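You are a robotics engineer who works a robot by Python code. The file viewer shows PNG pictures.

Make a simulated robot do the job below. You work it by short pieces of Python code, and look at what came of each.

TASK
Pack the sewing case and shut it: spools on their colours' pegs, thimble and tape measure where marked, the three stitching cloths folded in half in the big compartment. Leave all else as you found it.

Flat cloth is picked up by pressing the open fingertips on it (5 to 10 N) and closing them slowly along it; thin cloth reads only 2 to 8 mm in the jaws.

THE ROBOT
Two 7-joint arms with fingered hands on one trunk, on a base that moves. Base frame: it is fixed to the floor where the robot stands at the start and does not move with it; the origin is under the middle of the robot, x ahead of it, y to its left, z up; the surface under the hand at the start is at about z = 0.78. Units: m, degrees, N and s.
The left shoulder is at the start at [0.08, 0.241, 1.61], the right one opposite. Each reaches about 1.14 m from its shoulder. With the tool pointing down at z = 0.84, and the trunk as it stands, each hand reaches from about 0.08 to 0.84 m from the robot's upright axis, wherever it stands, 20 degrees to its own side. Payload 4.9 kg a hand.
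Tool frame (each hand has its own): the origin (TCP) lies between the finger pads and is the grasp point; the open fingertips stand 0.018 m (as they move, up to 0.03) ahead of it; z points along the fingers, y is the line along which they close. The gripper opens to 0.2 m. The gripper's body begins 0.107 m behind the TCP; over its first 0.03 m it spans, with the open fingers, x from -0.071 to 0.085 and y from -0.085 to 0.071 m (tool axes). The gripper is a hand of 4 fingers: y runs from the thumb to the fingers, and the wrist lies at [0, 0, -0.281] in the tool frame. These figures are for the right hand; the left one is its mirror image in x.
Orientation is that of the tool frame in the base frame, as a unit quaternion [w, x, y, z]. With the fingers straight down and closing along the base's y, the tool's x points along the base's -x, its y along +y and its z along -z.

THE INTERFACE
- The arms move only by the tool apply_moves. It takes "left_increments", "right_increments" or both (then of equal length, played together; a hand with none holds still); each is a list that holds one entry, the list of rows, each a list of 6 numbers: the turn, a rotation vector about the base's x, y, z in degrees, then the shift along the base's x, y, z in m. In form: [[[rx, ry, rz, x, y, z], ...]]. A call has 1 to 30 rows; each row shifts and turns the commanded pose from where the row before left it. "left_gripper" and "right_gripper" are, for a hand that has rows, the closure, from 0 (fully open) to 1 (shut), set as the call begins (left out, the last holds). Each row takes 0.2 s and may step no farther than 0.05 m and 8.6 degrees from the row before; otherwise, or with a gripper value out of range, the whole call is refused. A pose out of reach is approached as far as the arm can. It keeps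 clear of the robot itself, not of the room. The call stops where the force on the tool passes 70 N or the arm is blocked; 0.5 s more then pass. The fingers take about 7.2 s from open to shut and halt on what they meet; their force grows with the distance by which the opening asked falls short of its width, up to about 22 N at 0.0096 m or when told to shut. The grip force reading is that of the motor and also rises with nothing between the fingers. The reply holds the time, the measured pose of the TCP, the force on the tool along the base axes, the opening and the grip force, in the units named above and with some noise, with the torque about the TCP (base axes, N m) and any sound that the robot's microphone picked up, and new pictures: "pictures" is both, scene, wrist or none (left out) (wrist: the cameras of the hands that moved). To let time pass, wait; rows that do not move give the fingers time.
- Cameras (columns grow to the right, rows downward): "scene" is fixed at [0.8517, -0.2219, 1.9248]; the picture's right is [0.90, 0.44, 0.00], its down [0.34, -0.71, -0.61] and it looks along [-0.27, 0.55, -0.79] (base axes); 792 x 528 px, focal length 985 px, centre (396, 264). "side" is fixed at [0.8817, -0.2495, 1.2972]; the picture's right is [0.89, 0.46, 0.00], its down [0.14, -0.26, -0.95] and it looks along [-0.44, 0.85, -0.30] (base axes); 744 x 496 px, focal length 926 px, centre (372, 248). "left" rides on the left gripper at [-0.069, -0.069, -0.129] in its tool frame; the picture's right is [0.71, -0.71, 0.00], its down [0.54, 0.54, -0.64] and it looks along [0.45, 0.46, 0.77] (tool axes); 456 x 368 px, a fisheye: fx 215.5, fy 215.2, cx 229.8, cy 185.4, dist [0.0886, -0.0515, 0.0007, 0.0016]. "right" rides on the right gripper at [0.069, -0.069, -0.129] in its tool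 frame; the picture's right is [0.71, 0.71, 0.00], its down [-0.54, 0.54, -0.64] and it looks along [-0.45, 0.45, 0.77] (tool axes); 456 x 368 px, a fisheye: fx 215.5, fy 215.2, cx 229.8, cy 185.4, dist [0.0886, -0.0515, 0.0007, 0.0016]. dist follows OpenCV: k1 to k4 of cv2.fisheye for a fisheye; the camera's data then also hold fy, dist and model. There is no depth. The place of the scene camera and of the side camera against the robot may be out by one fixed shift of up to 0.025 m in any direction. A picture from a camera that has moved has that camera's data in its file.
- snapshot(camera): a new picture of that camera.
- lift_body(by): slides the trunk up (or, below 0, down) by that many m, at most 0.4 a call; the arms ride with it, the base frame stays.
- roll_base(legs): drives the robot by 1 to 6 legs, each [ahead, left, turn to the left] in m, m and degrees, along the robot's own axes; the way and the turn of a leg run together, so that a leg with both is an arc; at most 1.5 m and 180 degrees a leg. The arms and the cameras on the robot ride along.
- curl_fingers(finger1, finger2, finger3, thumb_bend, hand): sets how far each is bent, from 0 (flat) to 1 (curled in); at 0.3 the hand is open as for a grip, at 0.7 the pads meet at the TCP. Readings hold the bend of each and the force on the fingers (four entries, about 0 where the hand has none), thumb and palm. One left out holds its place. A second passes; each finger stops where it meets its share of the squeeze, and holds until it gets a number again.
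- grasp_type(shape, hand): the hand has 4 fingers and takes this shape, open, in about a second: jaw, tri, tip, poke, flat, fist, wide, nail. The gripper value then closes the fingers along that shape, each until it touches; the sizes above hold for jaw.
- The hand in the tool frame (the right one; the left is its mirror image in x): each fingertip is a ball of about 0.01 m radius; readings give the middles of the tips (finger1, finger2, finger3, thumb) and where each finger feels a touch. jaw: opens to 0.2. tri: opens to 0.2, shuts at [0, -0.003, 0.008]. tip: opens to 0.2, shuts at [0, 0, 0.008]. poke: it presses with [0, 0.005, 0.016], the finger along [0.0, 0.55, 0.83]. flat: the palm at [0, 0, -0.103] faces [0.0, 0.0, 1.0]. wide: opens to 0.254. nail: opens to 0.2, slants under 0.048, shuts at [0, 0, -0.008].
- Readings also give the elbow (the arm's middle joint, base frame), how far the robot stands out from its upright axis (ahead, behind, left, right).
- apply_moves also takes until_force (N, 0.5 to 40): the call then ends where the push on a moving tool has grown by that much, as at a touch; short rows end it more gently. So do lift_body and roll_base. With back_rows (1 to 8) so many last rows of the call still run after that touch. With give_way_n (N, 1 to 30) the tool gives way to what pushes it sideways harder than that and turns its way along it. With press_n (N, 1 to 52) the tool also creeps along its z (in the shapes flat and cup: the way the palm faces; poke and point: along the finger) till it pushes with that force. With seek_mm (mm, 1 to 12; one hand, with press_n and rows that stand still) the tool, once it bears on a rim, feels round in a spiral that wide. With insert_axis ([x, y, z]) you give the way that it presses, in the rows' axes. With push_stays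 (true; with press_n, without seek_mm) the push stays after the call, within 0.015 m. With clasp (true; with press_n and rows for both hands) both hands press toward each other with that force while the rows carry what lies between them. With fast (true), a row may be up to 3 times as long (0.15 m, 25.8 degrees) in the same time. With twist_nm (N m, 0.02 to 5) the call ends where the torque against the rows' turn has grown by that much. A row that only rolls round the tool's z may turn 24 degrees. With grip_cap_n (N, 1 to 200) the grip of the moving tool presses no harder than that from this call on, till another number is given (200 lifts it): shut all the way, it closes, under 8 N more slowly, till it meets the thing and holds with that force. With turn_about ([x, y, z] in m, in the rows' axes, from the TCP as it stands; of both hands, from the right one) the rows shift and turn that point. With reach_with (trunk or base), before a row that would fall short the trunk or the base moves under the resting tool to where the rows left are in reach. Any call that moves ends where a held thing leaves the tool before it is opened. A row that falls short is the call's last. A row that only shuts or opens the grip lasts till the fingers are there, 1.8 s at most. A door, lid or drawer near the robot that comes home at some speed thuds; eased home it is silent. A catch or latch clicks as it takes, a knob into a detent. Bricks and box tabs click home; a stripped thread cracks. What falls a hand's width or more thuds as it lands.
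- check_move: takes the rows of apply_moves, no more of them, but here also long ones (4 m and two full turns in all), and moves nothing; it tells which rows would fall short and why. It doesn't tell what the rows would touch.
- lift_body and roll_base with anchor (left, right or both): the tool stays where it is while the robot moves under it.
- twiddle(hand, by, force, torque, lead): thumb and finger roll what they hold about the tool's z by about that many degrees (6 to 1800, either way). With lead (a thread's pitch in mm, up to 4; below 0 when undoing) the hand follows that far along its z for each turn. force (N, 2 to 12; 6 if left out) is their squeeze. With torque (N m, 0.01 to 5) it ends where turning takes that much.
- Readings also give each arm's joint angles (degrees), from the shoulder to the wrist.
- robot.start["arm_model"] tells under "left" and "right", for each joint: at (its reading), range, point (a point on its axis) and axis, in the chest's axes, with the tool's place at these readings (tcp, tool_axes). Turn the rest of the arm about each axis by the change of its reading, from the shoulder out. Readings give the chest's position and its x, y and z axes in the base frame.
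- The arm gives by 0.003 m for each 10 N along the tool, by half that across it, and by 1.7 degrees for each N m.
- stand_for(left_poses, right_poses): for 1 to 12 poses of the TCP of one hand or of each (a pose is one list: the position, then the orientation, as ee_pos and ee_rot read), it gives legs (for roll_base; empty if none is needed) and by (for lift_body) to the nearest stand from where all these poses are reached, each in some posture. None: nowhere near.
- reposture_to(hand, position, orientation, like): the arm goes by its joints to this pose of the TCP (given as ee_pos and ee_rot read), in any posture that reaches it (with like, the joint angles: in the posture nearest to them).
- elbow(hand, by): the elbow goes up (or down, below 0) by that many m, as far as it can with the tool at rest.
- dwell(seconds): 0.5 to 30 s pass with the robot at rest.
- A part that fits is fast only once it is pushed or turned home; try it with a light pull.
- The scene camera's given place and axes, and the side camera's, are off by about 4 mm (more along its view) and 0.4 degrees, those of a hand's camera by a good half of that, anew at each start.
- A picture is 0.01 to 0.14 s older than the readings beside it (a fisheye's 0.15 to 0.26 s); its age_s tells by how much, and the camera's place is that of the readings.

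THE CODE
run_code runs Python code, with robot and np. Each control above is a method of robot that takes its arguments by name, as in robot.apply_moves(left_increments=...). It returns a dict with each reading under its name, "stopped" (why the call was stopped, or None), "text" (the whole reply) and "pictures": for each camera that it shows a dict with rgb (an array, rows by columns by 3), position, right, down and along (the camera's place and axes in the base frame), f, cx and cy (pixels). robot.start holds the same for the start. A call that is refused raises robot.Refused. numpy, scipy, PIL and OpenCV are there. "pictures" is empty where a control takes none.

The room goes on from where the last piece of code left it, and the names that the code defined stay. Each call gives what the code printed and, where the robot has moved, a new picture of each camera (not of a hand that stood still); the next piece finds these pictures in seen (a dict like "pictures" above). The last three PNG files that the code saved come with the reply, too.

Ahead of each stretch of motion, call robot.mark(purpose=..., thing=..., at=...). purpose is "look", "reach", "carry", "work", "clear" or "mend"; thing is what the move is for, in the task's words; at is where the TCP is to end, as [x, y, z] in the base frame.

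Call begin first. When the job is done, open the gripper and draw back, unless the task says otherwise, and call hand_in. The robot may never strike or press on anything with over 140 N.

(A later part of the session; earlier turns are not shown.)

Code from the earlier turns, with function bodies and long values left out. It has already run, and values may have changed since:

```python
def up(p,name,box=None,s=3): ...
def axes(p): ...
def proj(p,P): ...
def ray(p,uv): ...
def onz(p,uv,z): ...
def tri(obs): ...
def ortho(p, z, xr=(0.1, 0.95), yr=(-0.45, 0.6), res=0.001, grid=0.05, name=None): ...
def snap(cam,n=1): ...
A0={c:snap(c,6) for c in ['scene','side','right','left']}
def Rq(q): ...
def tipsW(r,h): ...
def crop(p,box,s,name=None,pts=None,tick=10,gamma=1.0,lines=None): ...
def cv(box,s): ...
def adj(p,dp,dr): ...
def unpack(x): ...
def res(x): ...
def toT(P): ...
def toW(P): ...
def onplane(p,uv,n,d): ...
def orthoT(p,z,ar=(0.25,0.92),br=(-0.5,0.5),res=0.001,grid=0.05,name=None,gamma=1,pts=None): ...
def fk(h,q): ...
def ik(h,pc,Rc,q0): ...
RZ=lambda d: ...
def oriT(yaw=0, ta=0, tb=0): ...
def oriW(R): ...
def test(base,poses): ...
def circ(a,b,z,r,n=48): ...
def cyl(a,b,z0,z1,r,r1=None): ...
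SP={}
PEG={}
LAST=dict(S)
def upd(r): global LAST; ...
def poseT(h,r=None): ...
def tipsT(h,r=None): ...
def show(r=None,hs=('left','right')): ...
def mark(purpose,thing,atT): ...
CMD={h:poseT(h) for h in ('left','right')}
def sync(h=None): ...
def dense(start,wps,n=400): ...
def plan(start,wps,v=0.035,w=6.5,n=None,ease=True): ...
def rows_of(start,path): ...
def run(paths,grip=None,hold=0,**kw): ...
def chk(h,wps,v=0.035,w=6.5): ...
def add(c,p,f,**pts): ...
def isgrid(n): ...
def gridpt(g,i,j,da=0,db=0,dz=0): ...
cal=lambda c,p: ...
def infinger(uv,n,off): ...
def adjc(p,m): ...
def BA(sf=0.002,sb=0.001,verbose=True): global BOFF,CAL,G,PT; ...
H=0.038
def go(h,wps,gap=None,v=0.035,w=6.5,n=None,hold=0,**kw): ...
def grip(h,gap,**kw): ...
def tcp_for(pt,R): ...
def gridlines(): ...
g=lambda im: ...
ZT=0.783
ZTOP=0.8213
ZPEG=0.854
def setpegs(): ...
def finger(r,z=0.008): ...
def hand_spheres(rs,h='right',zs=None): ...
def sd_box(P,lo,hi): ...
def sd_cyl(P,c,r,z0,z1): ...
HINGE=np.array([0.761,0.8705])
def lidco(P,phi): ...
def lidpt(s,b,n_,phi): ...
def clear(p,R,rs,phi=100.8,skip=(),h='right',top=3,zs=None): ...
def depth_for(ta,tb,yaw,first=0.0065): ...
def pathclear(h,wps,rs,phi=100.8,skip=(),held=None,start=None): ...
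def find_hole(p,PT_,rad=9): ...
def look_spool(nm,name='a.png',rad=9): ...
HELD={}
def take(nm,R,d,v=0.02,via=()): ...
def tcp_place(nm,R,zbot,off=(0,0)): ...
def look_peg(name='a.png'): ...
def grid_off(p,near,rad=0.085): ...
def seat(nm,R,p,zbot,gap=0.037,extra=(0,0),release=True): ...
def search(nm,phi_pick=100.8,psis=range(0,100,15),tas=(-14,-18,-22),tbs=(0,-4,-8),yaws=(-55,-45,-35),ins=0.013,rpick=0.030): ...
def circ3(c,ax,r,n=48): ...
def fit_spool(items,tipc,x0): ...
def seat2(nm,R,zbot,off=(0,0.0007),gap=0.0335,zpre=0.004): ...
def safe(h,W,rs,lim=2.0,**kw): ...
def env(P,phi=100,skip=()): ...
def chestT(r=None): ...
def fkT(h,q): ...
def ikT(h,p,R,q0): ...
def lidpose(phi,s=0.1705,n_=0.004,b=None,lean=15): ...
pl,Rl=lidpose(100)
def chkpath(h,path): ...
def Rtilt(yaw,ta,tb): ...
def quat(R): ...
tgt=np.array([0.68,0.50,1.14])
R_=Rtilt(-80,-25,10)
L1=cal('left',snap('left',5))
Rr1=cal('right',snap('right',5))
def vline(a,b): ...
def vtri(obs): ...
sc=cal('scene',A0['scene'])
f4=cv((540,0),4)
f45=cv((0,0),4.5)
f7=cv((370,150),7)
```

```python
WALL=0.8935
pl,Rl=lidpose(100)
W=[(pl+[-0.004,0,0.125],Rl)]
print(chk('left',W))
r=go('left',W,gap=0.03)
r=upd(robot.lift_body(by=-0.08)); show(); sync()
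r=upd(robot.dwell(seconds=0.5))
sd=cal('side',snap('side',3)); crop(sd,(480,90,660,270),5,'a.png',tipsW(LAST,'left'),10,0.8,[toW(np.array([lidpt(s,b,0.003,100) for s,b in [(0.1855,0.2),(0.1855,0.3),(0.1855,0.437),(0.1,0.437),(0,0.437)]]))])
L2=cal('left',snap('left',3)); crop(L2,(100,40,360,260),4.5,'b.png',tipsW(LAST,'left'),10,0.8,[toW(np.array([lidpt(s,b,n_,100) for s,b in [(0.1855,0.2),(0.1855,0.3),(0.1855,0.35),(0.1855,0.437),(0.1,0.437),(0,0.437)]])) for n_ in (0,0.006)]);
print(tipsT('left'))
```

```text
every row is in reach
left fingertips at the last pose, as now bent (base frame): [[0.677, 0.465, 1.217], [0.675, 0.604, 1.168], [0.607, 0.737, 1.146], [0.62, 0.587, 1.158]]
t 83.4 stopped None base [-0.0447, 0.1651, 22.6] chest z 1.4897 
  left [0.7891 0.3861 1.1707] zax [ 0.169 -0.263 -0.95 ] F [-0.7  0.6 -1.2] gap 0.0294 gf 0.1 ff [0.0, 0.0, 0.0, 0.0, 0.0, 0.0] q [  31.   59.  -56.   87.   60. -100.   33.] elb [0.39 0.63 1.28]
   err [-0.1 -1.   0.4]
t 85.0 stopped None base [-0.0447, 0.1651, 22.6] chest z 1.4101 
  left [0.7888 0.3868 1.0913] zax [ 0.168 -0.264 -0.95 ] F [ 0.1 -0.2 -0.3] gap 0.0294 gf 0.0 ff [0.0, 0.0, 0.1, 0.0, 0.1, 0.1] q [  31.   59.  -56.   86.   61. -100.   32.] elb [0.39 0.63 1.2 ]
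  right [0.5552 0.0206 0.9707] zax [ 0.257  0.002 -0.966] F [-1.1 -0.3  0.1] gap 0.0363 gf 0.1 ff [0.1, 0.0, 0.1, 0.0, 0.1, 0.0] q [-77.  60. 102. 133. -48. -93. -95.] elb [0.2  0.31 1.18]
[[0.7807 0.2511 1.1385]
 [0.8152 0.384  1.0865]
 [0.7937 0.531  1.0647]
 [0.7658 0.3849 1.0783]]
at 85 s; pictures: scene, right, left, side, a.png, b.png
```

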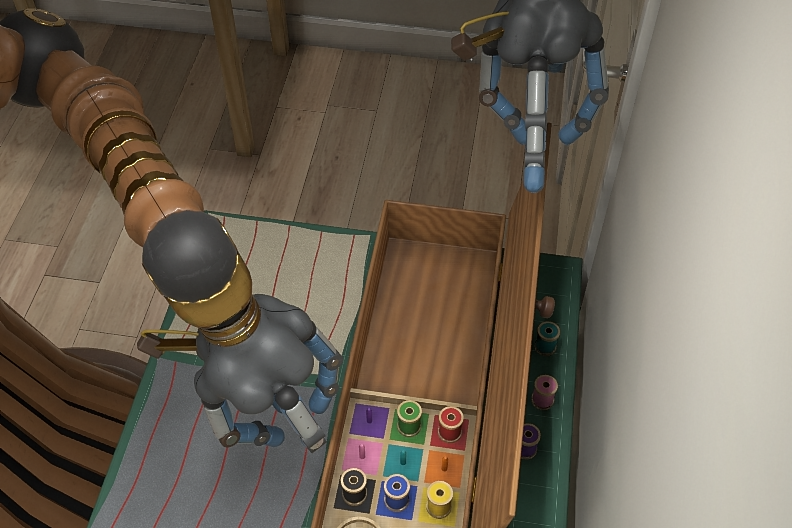

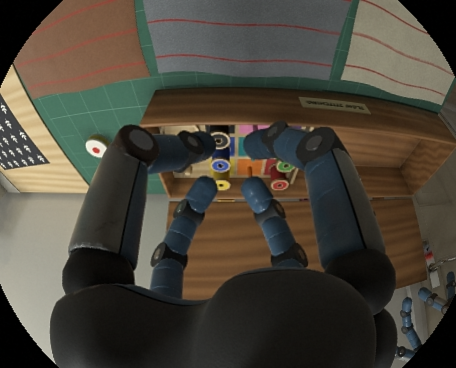

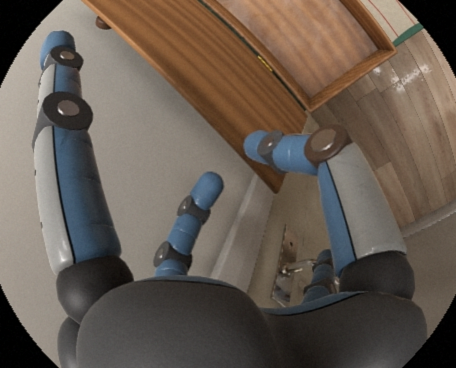

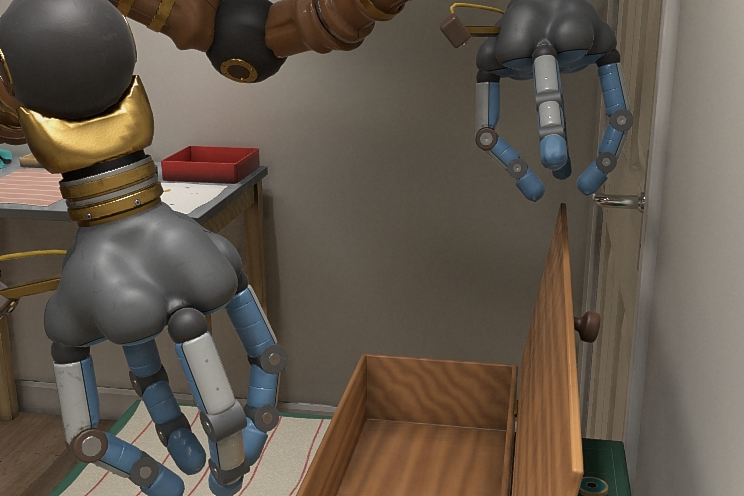

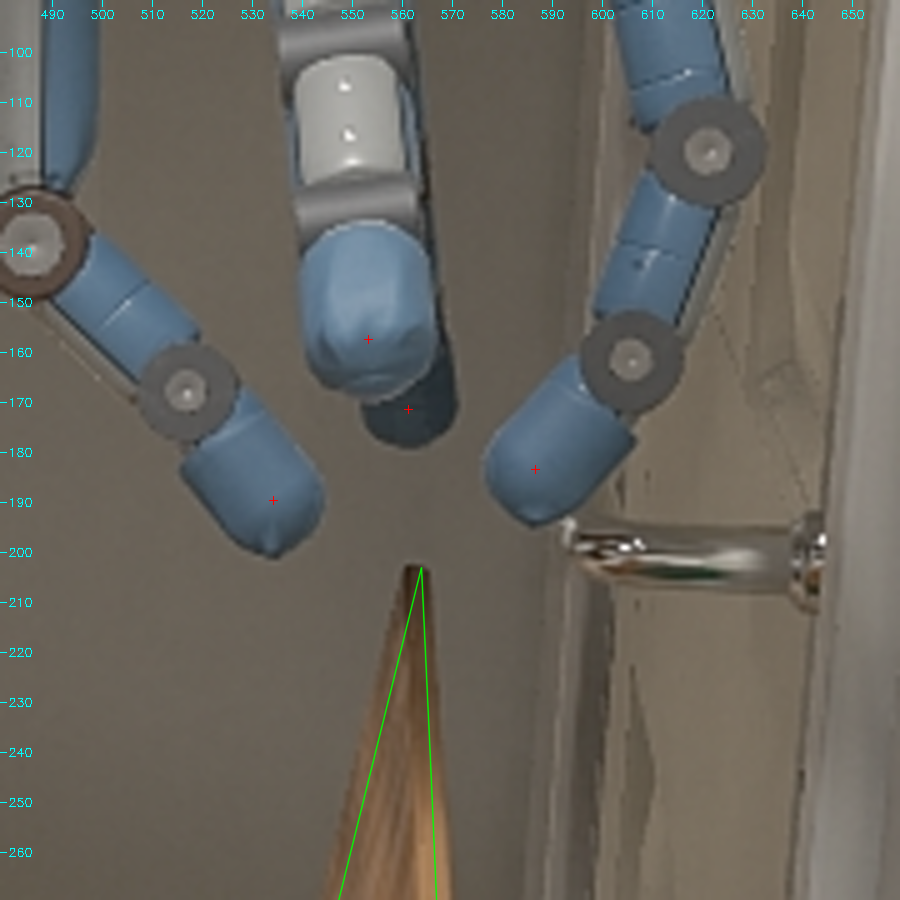

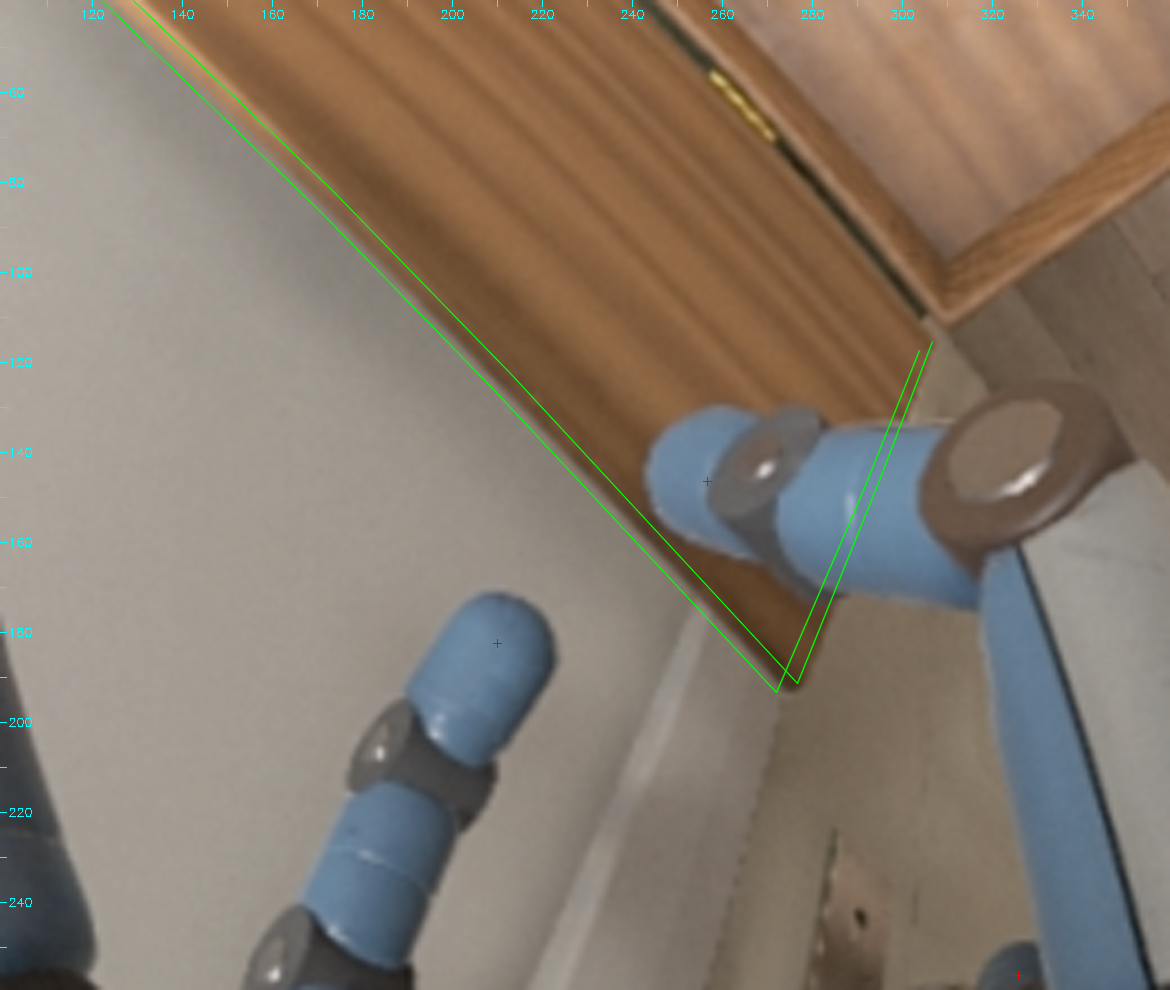

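```python
_lp=lidpose
def lidpose(phi,**k):
    k.setdefault('n_',0.002+0.002*np.clip((100-phi)/30,0,1)); return _lp(phi,**k)
pl,Rl=lidpose(100)
r=go('left',[(pl+[0,0,0.015],Rl),(pl,Rl)],gap=0.022,v=0.015)
r=grip('left',0.0135); print(r['left_touch'] if 'left_touch' in r else None)
def lidarc(f0,f1,n):
    wt=np.ones(n); wt[0]=0.5; wt[-1]=0.35; wt[1]=0.85; wt[-2]=0.7
    ph=f0+(f1-f0)*np.cumsum(wt)/wt.sum(); return ph,[lidpose(x) for x in ph]
sync(); ph,pa=lidarc(100,10,16); print(chkpath('left',pa))
print([clear(*lidpose(x),[0.143,0.0168,0.143,0.0168],phi=x,h='left',zs=[-0.0105,0.008,-0.0105,0.008],top=3) for x in (100,55,10)])
```

```text
t 86.9 stopped None base [-0.0447, 0.1651, 22.6] chest z 1.41 
  left [0.7914 0.3872 1.046 ] zax [ 0.166 -0.256 -0.952] F [ 0.1 -0.2  0.1] gap 0.0231 gf 0.1 ff [0.1, 0.1, 0.1, 0.0, 0.1, 0.0] q [ 31.  56. -58.  85.  58. -97.  31.] elb [0.38 0.62 1.18]
   err [0.1 0.2 0.3]
t 88.2 stopped None base [-0.0447, 0.1651, 22.6] chest z 1.4101 
  left [0.7915 0.3871 1.0458] zax [ 0.166 -0.256 -0.952] F [ 0.9 -0.2  0.5] gap 0.0172 gf 8.4 ff [0.1, 4.4, 0.0, 0.0, 4.3, 0.0] q [ 31.  56. -58.  85.  58. -97.  31.] elb [0.38 0.62 1.18]
   tips [[-0.1287, 0.0001, -0.0014], [-0.0004, 0.0104, 0.0046], [0.1292, 0.0002, -0.0014], [-0.0001, -0.0126, 0.0044]]
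[None, [-0.0012, 0.0042, 0.0029], None, [0.0005, -0.004, 0.0079]]
every row is in reach
[[(0.3, 'lid', 1, 0.008), (40.4, 'wall', 1, -0.046), (71.0, 'knob', 0, -0.011)], [(0.8, 'lid', 3, 0.008), (69.6, 'knob', 0, -0.011), (131.3, 'front', 3, -0.011)], [(0.1, 'lid', 3, 0.008), (9.6, 'front', 3, 0.003), (35.5, 'lwall', 3, -0.011)]]
at 88 s; pictures: scene, left, side
```

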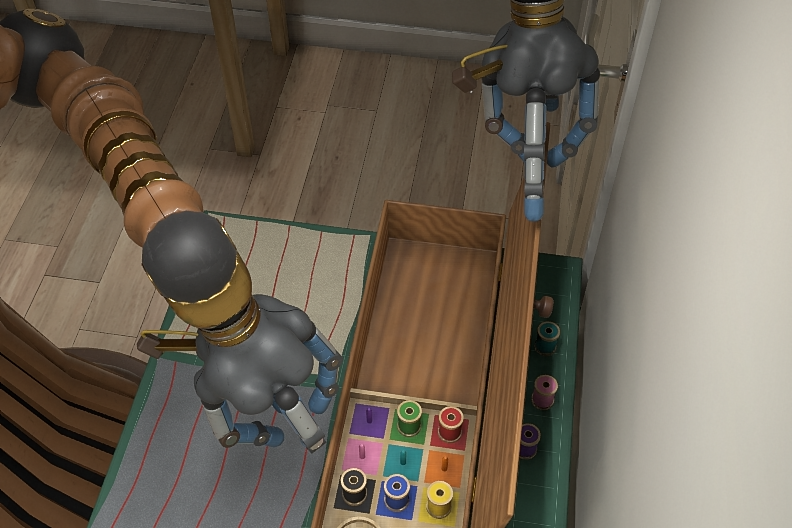

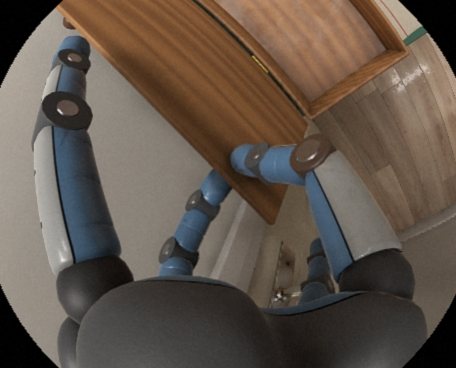

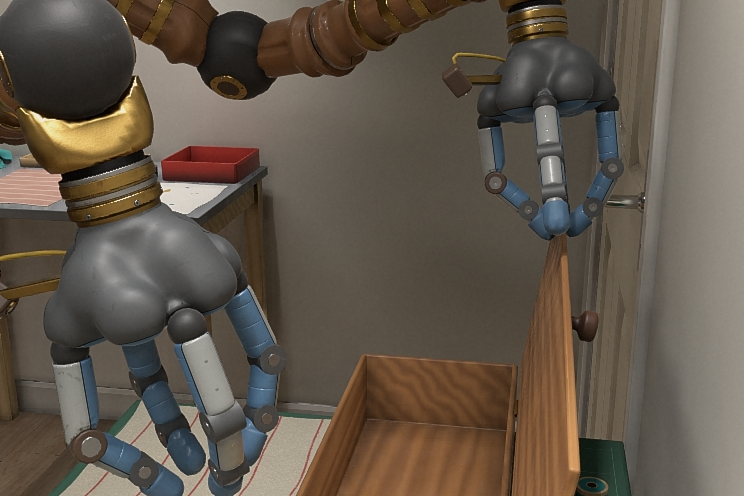

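```python
mark('work','sewing case lid',lidpose(10)[0])
sync(); ph,pa=lidarc(100,10,18)
r=run({'left':pa},hold=2); show(); print(r['left_fingertips'],r.get('left_touch'))
def lidlines(phi): return [toW(np.array([lidpt(s,b,n_,phi) for s,b in [(0.002,-0.091),(0.1855,-0.091),(0.1855,0.1),(0.1855,0.3),(0.1855,0.437),(0.002,0.437),(0.002,0.2),(0.002,-0.091)]])) for n_ in (0.0055,)]
sc=cal('scene',snap('scene',4)); crop(sc,(300,170,620,528),3,'a.png',None,10,0.8,lidlines(10)+sum([cyl(*SP[k],ZT,ZTOP,0.0152) for k in ['teal','pink','purple']],[]));
```

```text
t 90.3 stopped stopped in row 8 (left hand): the held thing left the tool; the commanded pose is now the measured one base [-0.0447, 0.1651, 22.6] chest z 1.4097 
  left [0.6773 0.3867 1.0271] zax [ 0.531 -0.264 -0.805] F [-2.7 -2.1  0.1] gap 0.013 gf 0.0 ff [0.1, 0.0, 0.0, 0.0, 0.9, 0.1] q [ 57.  34. -73. 121.  36. -89.  27.] elb [0.21 0.63 1.05]
  right [0.5558 0.0205 0.9696] zax [ 0.255  0.003 -0.967] F [-1.1 -1.5 -0.3] gap 0.0363 gf 0.0 ff [0.0, 0.0, 0.0, 0.0, 0.0, 0.0] q [-76.  60. 102. 133. -48. -93. -95.] elb [0.2  0.31 1.18]
[[-0.146, -0.0004, -0.0135], [-0.001, 0.0156, 0.0078], [0.145, 0.0006, -0.0124], [-0.0004, -0.0176, 0.0086]] [None, None, None, [0.0002, -0.0089, 0.0094]]
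at 90 s; pictures: scene, left, side, a.png
```

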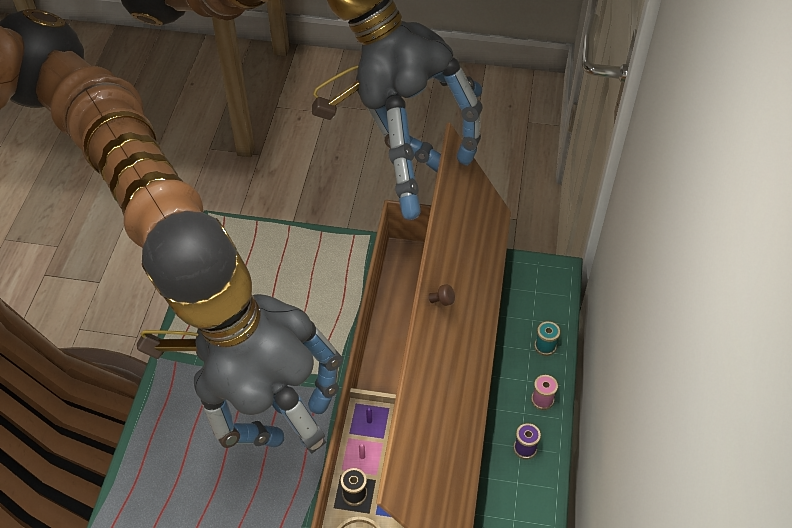

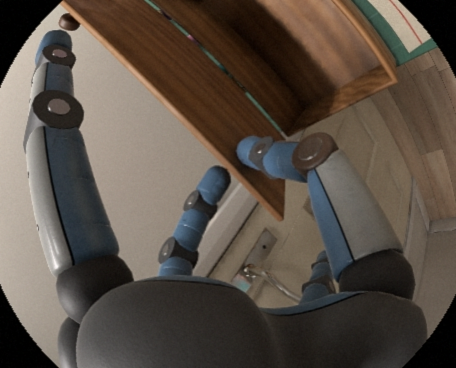

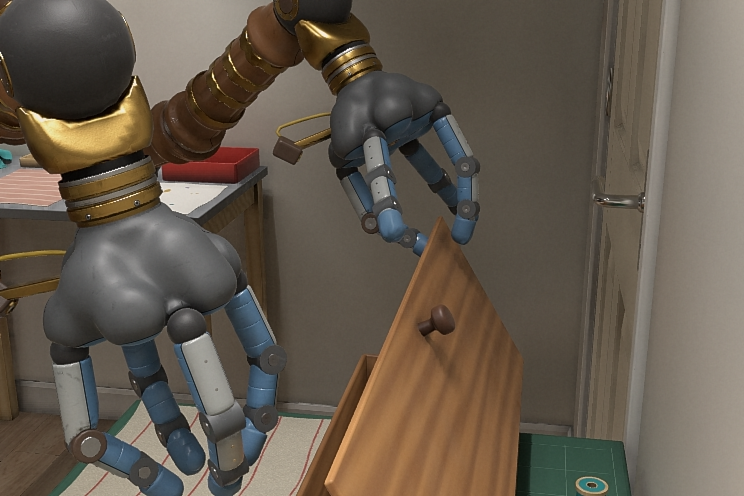

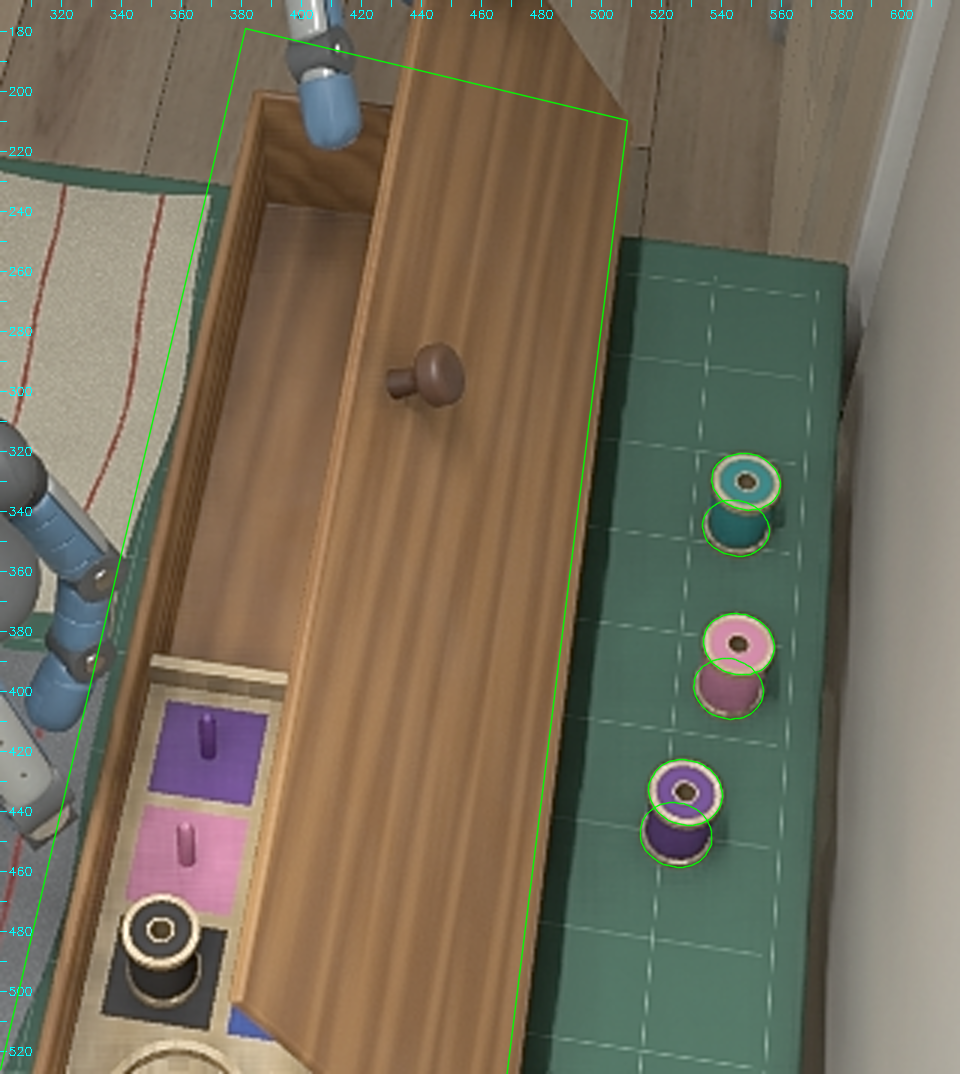

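```python
def lidpose(phi,**k):
    k.setdefault('n_',0.002+0.0055*np.clip((100-phi)/25,0,1)); return _lp(phi,**k)
pc=poseT('left')[0]+poseT('left')[1].apply([0,0,0.008]); q_=pc[[0,2]]-HINGE; print('phi',np.degrees(np.arctan2(q_[1],-q_[0])),'s',np.linalg.norm(q_))
for nm in ['orange','teal','pink','purple']:
    for ta in {'orange':(-13,-15,-17,-19),'teal':(-4,-6,-8),'pink':(-6,-8,-10),'purple':(2,0,-2)}[nm]:
        R=oriT(-45,ta,0); d=depth_for(ta,0,-45,0.0062); t_=tcp_for([*SP[nm],ZTOP-d],R)
        print(nm,ta,round(d,4),clear(t_,R,0.029,phi=10,skip=(nm,)))
for ta in (-10,-12,-14,-16):
    R=oriT(-45,ta,0); d=0.0105
    print('place orange',ta,[clear(tcp_for([*PEG['orange'],ZPEG-ins+H-d],R),R,0.0265,phi=f_,skip=('peg orange',),top=1) for ins in (0.008,0.012) for f_ in (98,100)])
```

```text
phi 62.10984300818198 s 0.1698909222229105
orange -13 0.0099 [(5.3, 'wall', 1, -0.047), (7.7, 'lid', 0, -0.077), (9.7, 'back', 0, -0.047)]
orange -15 0.0104 [(4.6, 'lid', 0, -0.077), (7.6, 'wall', 1, -0.047), (7.7, 'back', 0, -0.067)]
orange -17 0.011 [(1.3, 'lid', 6, -0.129), (5.3, 'back', 3, -0.067), (5.9, 'rwall', 3, -0.067)]
orange -19 0.0115 [(-4.5, 'lid', 6, -0.129), (3.3, 'back', 0, -0.067), (4.0, 'rwall', 3, -0.067)]
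teal -4 0.0073 [(0.9, 'wall', 4, -0.123), (9.4, 'back', 0, -0.047), (9.5, 'lid', 0, -0.047)]
teal -6 0.0079 [(5.4, 'wall', 1, -0.047), (7.7, 'back', 0, -0.047), (8.4, 'lid', 0, -0.047)]
teal -8 0.0085 [(6.0, 'back', 0, -0.047), (6.0, 'lid', 0, -0.067), (7.5, 'wall', 1, -0.047)]
pink -6 0.0079 [(2.5, 'wall', 1, -0.047), (10.5, 'back', 0, -0.047), (11.1, 'lid', 0, -0.047)]
pink -8 0.0085 [(4.6, 'wall', 1, -0.047), (8.8, 'back', 0, -0.047), (8.9, 'lid', 0, -0.067)]
pink -10 0.009 [(6.4, 'lid', 0, -0.067), (6.8, 'wall', 1, -0.047), (7.2, 'back', 0, -0.047)]
purple 2 0.0068 [(0.4, 'lid', 0, -0.047), (1.0, 'wall', 4, -0.123), (1.5, 'back', 0, -0.047)]
purple 0 0.0062 [(-1.4, 'lid', 0, -0.047), (-0.6, 'back', 0, -0.047), (5.6, 'wall', 4, -0.123)]
purple -2 0.0068 [(-2.8, 'lid', 0, -0.047), (-2.7, 'back', 0, -0.047), (10.2, 'wall', 4, -0.123)]
place orange -10 [[(-2.4, 'lid', 1, -0.046)], [(-0.2, 'lid', 1, -0.046)], [(-2.9, 'lid', 1, -0.046)], [(-0.9, 'lid', 1, -0.046)]]
place orange -12 [[(-0.1, 'lid', 1, -0.046)], [(2.2, 'lid', 1, -0.046)], [(-0.6, 'lid', 1, -0.046)], [(1.5, 'lid', 1, -0.046)]]
place orange -14 [[(2.3, 'lid', 1, -0.046)], [(4.6, 'lid', 1, -0.046)], [(1.7, 'lid', 1, -0.046)], [(3.9, 'lid', 1, -0.046)]]
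place orange -16 [[(4.7, 'lid', 1, -0.046)], [(5.9, 'lid', 1, -0.011)], [(4.1, 'lid', 1, -0.046)], [(4.6, 'back', 1, 0.008)]]
at 90 s; pictures: none, as the robot has not moved
```

```python
def pad(path,n,start): return [start]*n+list(path)
def duo_clear(pr,ph,rs,skip=(),held=None,sub=3):
    o={}
    n=max(len(pr),len(ph)); pr=list(pr)+[pr[-1]]*(n-len(pr)); ph=list(ph)+[ph[-1]]*(n-len(ph))
    for i in range(n-1):
        for t in np.arange(1,sub+1)/sub:
            p=pr[i][0]*(1-t)+pr[i+1][0]*t; R=pr[i+1][1] if t>.5 else pr[i][1]; f_=ph[i]*(1-t)+ph[i+1]*t
            for c in clear(p,R,rs,f_,skip): 
                if c[1] not in o or c[0]<o[c[1]][0]: o[c[1]]=(c[0],c[1],c[2],i,round(f_))
            if held is not None:
                c0=p+R.apply(held[0]); tt=np.linspace(0,2*np.pi,12,endpoint=False); P=np.vstack([c0+np.stack([held[1]*np.cos(tt),held[1]*np.sin(tt),np.full(12,-z)],1) for z in (0,held[2])])
                for k,dd in env(P,f_,skip).items():
                    if k=='table': continue
                    v=round(float(dd.min())*1000,1)
                    if 'h'+k not in o or v<o['h'+k][0]: o['h'+k]=(v,k,'held',i,round(f_))
            Sl=hand_spheres([0.145,0.02,0.145,0.02],'left',[-0.012,0.008,-0.012,0.008]); pl_,Rl_=lidpose(f_); PL=pl_+Rl_.apply(Sl[:,:3])
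            Sr=hand_spheres([rs]*4); PR=p+R.apply(Sr[:,:3]); v=round(float((np.linalg.norm(PL[:,None]-PR[None],axis=2)-Sl[:,3,None]-Sr[None,:,3]).min())*1000,1)
            if 'left' not in o or v<o['left'][0]: o['left']=(v,'left hand',0,i,round(f_))
    return sorted(o.values())[:4]
Ro=oriT(-45,-15); d=0.0105; tg=tcp_for([*SP['orange'],ZTOP-d],Ro)
sync(); ph,pa=lidarc(62,10,11)
W=[((0.68,-0.01,0.985),Ro),((0.80,-0.033,0.95),Ro),(tg+[-0.004,0,0.058],Ro)]
pr=pad(plan(CMD['right'],W),6,CMD['right'])
c=duo_clear(pr,ph,0.029); print(c); assert c[0][0]>3
print(chkpath('right',pr),chkpath('left',pa))
mark('reach','orange spool',tg)
r=run({'left':pa,'right':pr},{'left':0.019,'right':0.039},hold=2); show(); print(r.get('left_touch'))
q,pg_=look_spool('orange',rad=7)
sc=cal('scene',snap('scene',4)); crop(sc,(300,170,620,528),3,'b.png',None,10,0.8,lidlines(10));
```

```text
[(1.9, 'lid', 2, 5, 27), (11.6, 'wall', 1, 16, 10), (28.4, 'back', 0, 16, 10), (86.2, 'peg yellow', 0, 11, 10)]
Traceback (most recent call last):
  File "code60", line 25, in <module>
    c=duo_clear(pr,ph,0.029); print(c); assert c[0][0]>3
                                               ^^^^^^^^^
AssertionError
at 90 s; pictures: none, as the robot has not moved
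```

```python
pr=pad(plan(CMD['right'],W),8,CMD['right'])
c=duo_clear(pr,ph,0.029); print(c); assert c[0][0]>3
print(chkpath('right',pr),chkpath('left',pa))
mark('reach','orange spool',tg)
r=run({'left':pa,'right':pr},{'left':0.019,'right':0.039},hold=2); show(); print(r.get('left_touch'))
q,pg_=look_spool('orange',rad=7)
sc=cal('scene',snap('scene',4)); crop(sc,(300,170,620,528),3,'b.png',None,10,0.8,lidlines(10));
```

```text
[(11.0, 'lid', 2, 5, 27), (11.6, 'wall', 1, 18, 10), (28.4, 'back', 0, 18, 10), (86.2, 'peg yellow', 0, 13, 10)]
every row is in reach every row is in reach
t 95.3 stopped None base [-0.0447, 0.1651, 22.6] chest z 1.4089 
  left [0.5876 0.3863 0.9108] zax [ 0.859 -0.258 -0.442] F [-0.8 -2.5  0. ] gap 0.0204 gf 0.0 ff [0.0, 0.1, 0.0, 0.1, 1.6, 0.1] q [ 104.   40. -136.  125.   -3.  -34.   41.] elb [-0.01  0.68  1.05]
  right [ 0.8345 -0.0358  0.8764] zax [ 0.258  0.002 -0.966] F [-0.8 -1.9  0.1] gap 0.038 gf 0.1 ff [0.0, 0.0, 0.1, 0.0, 0.1, 0.0] q [-39.  60.  88.  82. -50. -76. -83.] elb [0.41 0.18 1.18]
[None, None, None, [-0.0006, -0.0121, 0.0054]]
orange seen at [ 0.8406 -0.0359] shift [ 0.1 -0.2] area 39
at 95 s; pictures: scene, right, left, side, a.png, b.png
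```

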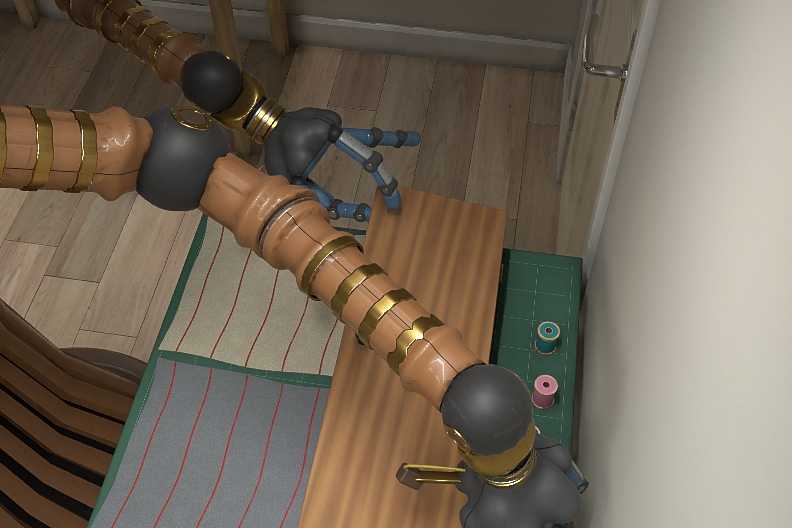

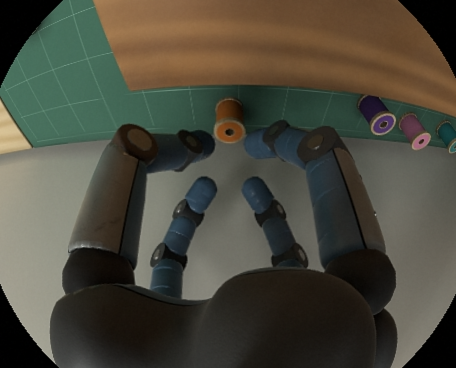

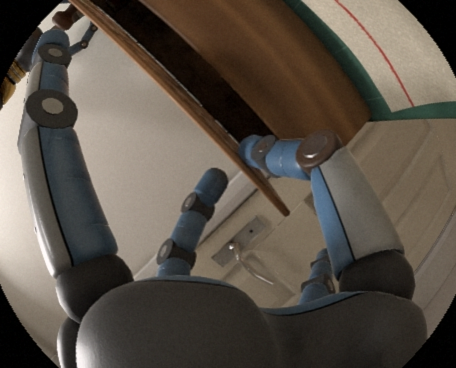

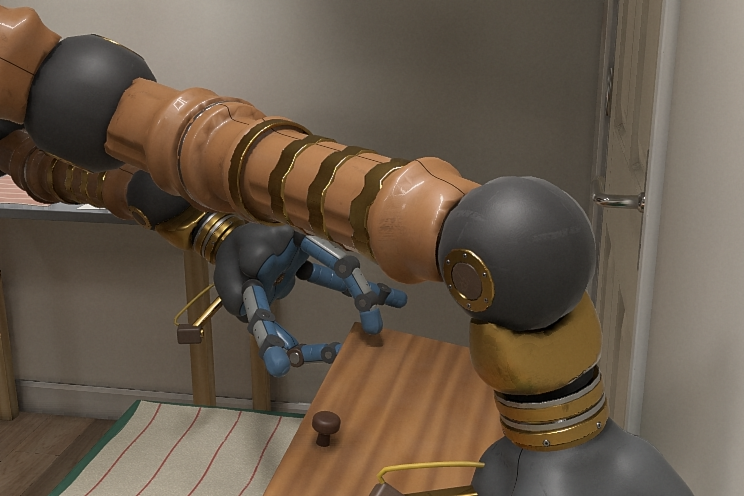

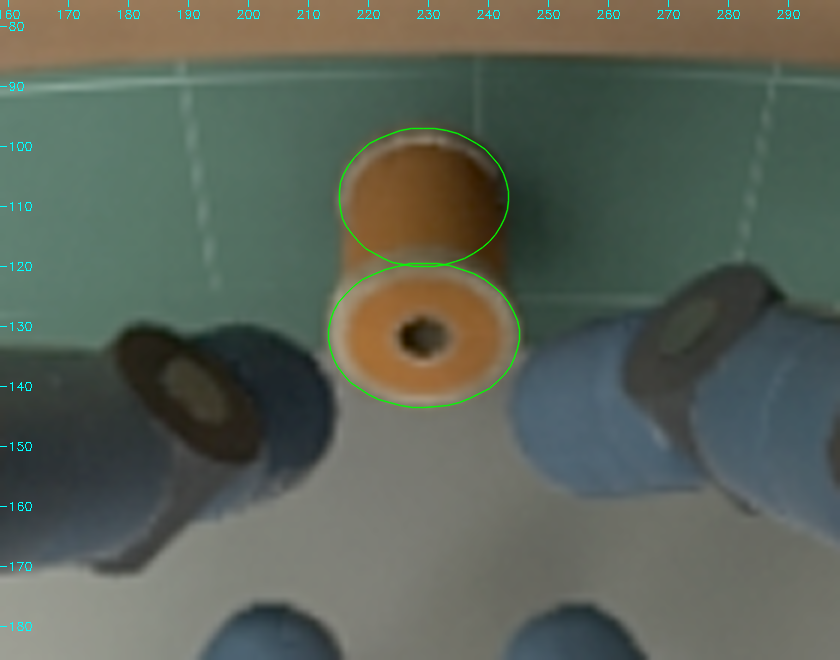

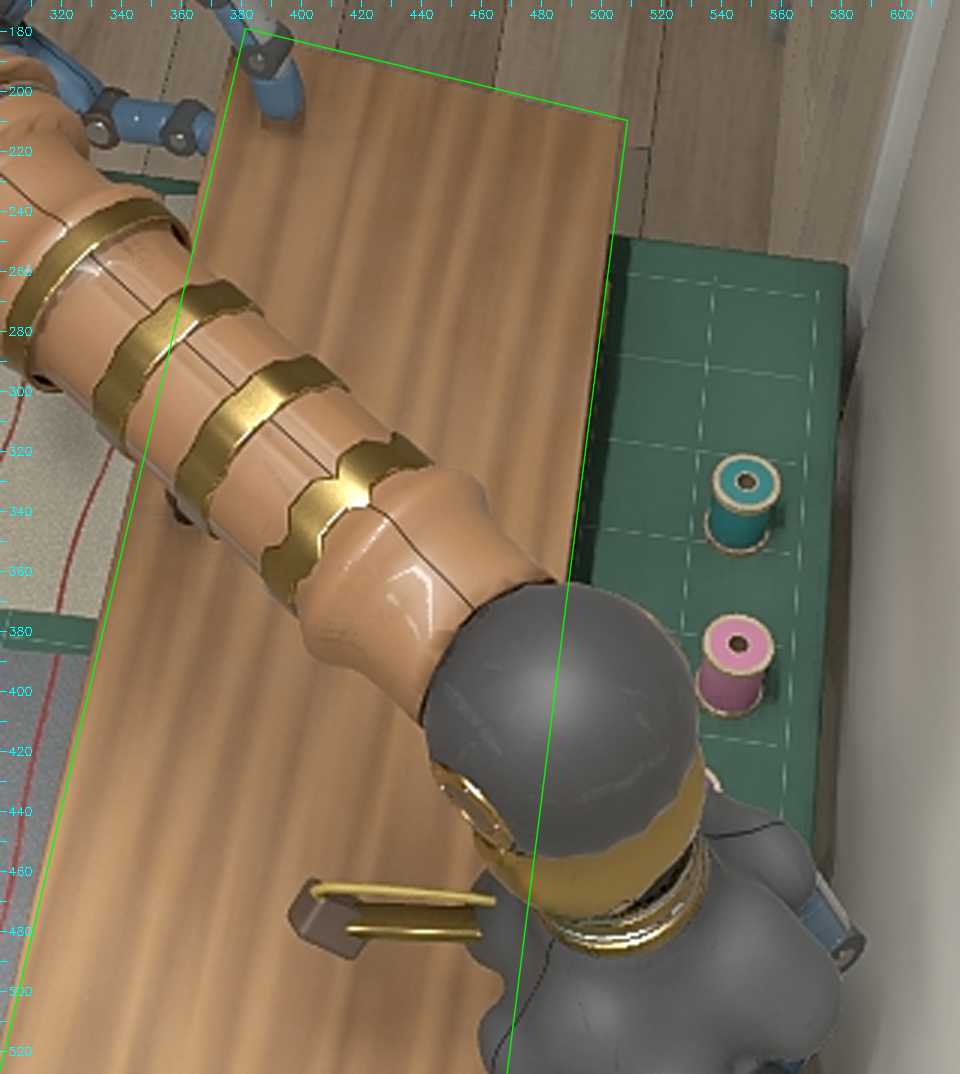

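```python
SP['orange']=q
for nm in ['purple','pink']:
    uv,n=find_hole(pg_,[*SP[nm],ZTOP-0.0005],6); print(nm,toT(onz(pg_,uv,ZTOP-0.0005)),SP[nm])
tg=tcp_for([*SP['orange'],ZTOP-d],Ro)
take('orange',Ro,d,v=0.015,via=[(tg+[0,0,0.03],Ro)])
print(LAST['right_touch'])
```

```text
purple [0.8205 0.1231 0.8208] [0.8189 0.1222]
pink [0.8371 0.1985 0.8208] [0.8357 0.197 ]
t 97.0 stopped None base [-0.0447, 0.1651, 22.6] chest z 1.4094 
  right [ 0.8381 -0.0355  0.8188] zax [ 0.258  0.004 -0.966] F [-0.9 -2.1  0.3] gap 0.038 gf 0.1 ff [0.0, 0.1, 0.0, 0.0, 0.0, 0.1] q [-37.  57.  89.  76. -48. -71. -82.] elb [0.41 0.16 1.16]
   err [-0.4  0.4  0.3]
t 98.5 stopped None base [-0.0447, 0.1651, 22.6] chest z 1.4094 
  right [ 0.8381 -0.0355  0.8189] zax [ 0.258  0.004 -0.966] F [-0.1 -0.8  0.5] gap 0.025 gf 8.0 ff [7.1, 7.1, 7.1, 0.1, 7.1, 0.0] q [-37.  57.  89.  76. -48. -71. -82.] elb [0.41 0.16 1.16]
   tips [[0.0214, 0.0005, 0.0087], [-0.0004, 0.0216, 0.0086], [-0.0219, 0.0001, 0.0081], [-0.0002, -0.0221, 0.0074]]
   moved by [ 0.5 -0.5] top in tool [-0.0031  0.0019 -0.0015] uv [228.1875 177.6458]
[[0.0148, -0.0012, 0.0094], [-0.0019, 0.0142, 0.0072], [-0.0151, 0.0014, 0.0069], [0.0025, -0.0151, 0.0088]]
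at 99 s; pictures: scene, right, left, side, c.png
```

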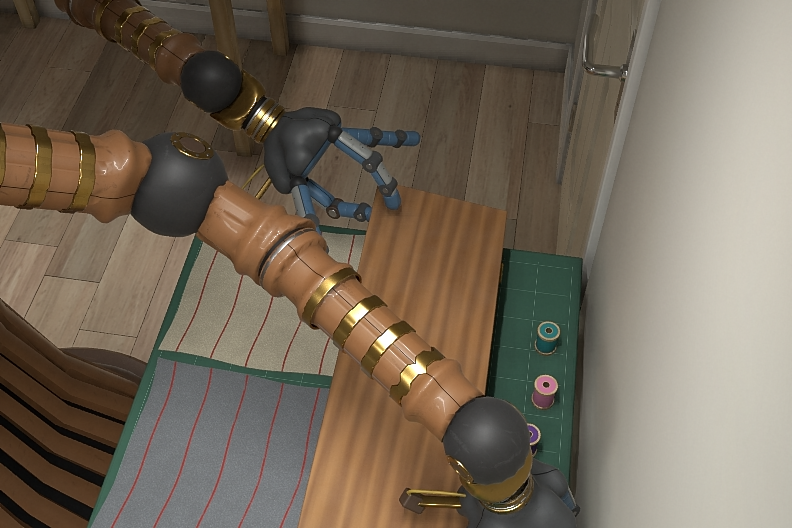

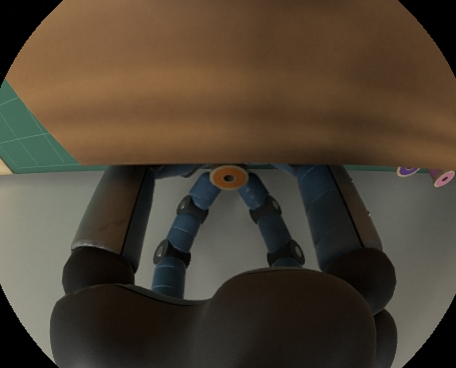

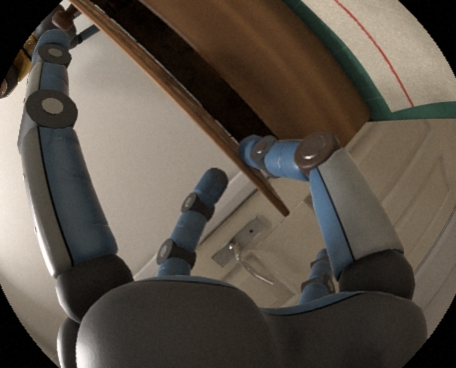

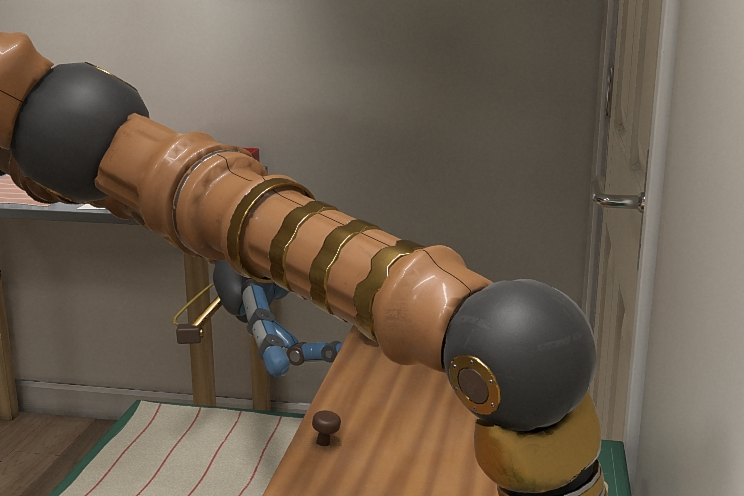

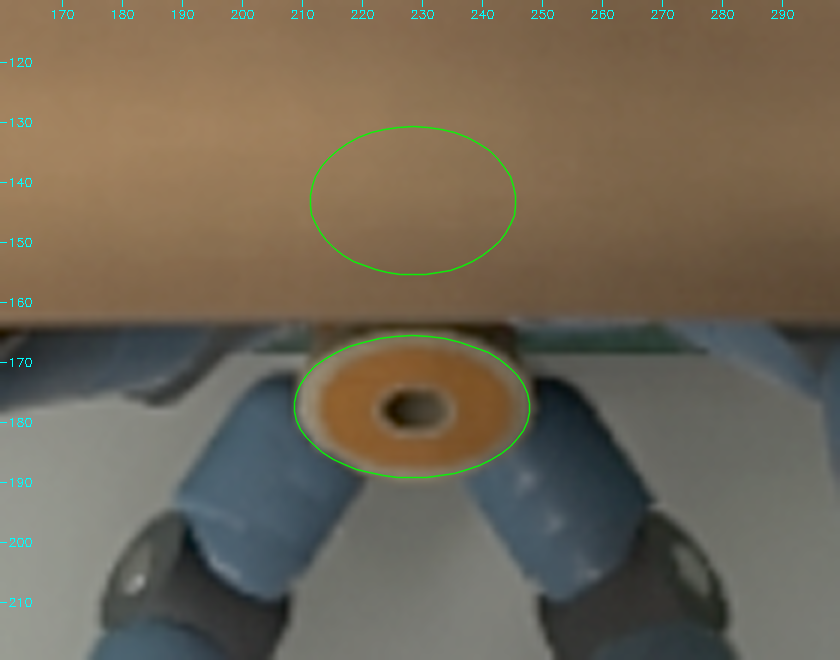

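```python
def fetch_back(nm,Rpick,Rplace,wait,phi_up=99.5,lead=7,off=(0,0.0008),zh=0.016):
    sync(); p0=CMD['right'][0]; hd=(HELD['top'],0.0152,H)
    hv=tcp_place(nm,Rplace,ZPEG+zh,off); wait=np.array(wait)
    W=[(p0+[-0.002,0,0.06],Rpick),((p0[0]-0.03,p0[1]+0.1*(wait[1]-p0[1]),0.955),Rpick),((0.67,0.4*p0[1]+0.6*wait[1],wait[2]),Rplace),(wait,Rplace)]
    pa=plan(CMD['right'],W,0.038); ca=duo_clear([CMD['right']]+pa,[10],0.024,held=hd); print('out',len(pa),ca)
    ph,pl_=lidarc(10,phi_up,15)
    W2=[((0.5*(wait[0]+hv[0])+0.01,hv[1]+0.3*(wait[1]-hv[1]),0.5*(wait[2]+hv[2])+0.012),Rplace),(hv+[-0.004,0,0.018],Rplace),(hv,Rplace)]
    pb=pad(plan(pa[-1],W2,0.028),lead,pa[-1]); cb=duo_clear(pb,ph,0.024,held=hd); print('in',len(pb),cb)
    assert ca[0][0]>-1.5 and cb[0][0]>3
    mark('carry',nm+' spool',tcp_place(nm,Rplace,ZPEG-0.012))
    r=run({'right':pa}); assert not r['stopped'],r['stopped']
    sync(); pb=pad(plan(CMD['right'],W2,0.028),lead,CMD['right'])
    r=run({'right':pb,'left':pl_},hold=2); show(); print(r.get('left_touch')); assert not r['stopped'],r['stopped']
    p=look_peg(); pw=cal('right',snap('right',8)); crop(pw,(200,120,260,200),14,'b.png',None,10,0.55); return pw
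SP['purple']=np.array([0.8197,0.1227]); SP['pink']=np.array([0.8364,0.1977])
pw=fetch_back('orange',Ro,Ro,(0.555,0.03,0.985))
```

```text
out 13 [(7.0, 'lid', 0, 0, 10), (10.3, 'wall', 2, 0, 10), (10.6, 'back', 0, 0, 10), (37.2, 'wall', 'held', 0, 10)]
in 16 [(11.4, 'lid', 1, 14, 100), (16.3, 'back', 'held', 14, 100), (18.1, 'lid', 'held', 1, 21), (19.3, 'peg orange', 'held', 14, 100)]
t 105.2 stopped None base [-0.0447, 0.1651, 22.6] chest z 1.4099 
  left [0.789  0.3874 1.0467] zax [ 0.174 -0.264 -0.949] F [-1.2 -1.6 -1.4] gap 0.0185 gf 0.2 ff [0.0, 0.0, 0.0, 0.1, 0.1, 0.1] q [ 37.  67. -75.  86.  71. -85.  36.] elb [0.39 0.67 1.25]
  right [0.7181 0.0596 0.9062] zax [ 0.256 -0.    -0.967] F [-2.4 -1.3 -0.6] gap 0.0256 gf 7.9 ff [8.2, 6.9, 7.1, 0.0, 8.2, 0.0] q [-62.  59.  94. 104. -49. -82. -82.] elb [0.29 0.28 1.18]
None
   hole moved px [0.12 0.48] bottom [0.721  0.0586 0.8706] peg [0.7212 0.0569]
at 105 s; pictures: scene, right, left, side, a.png, b.png
```

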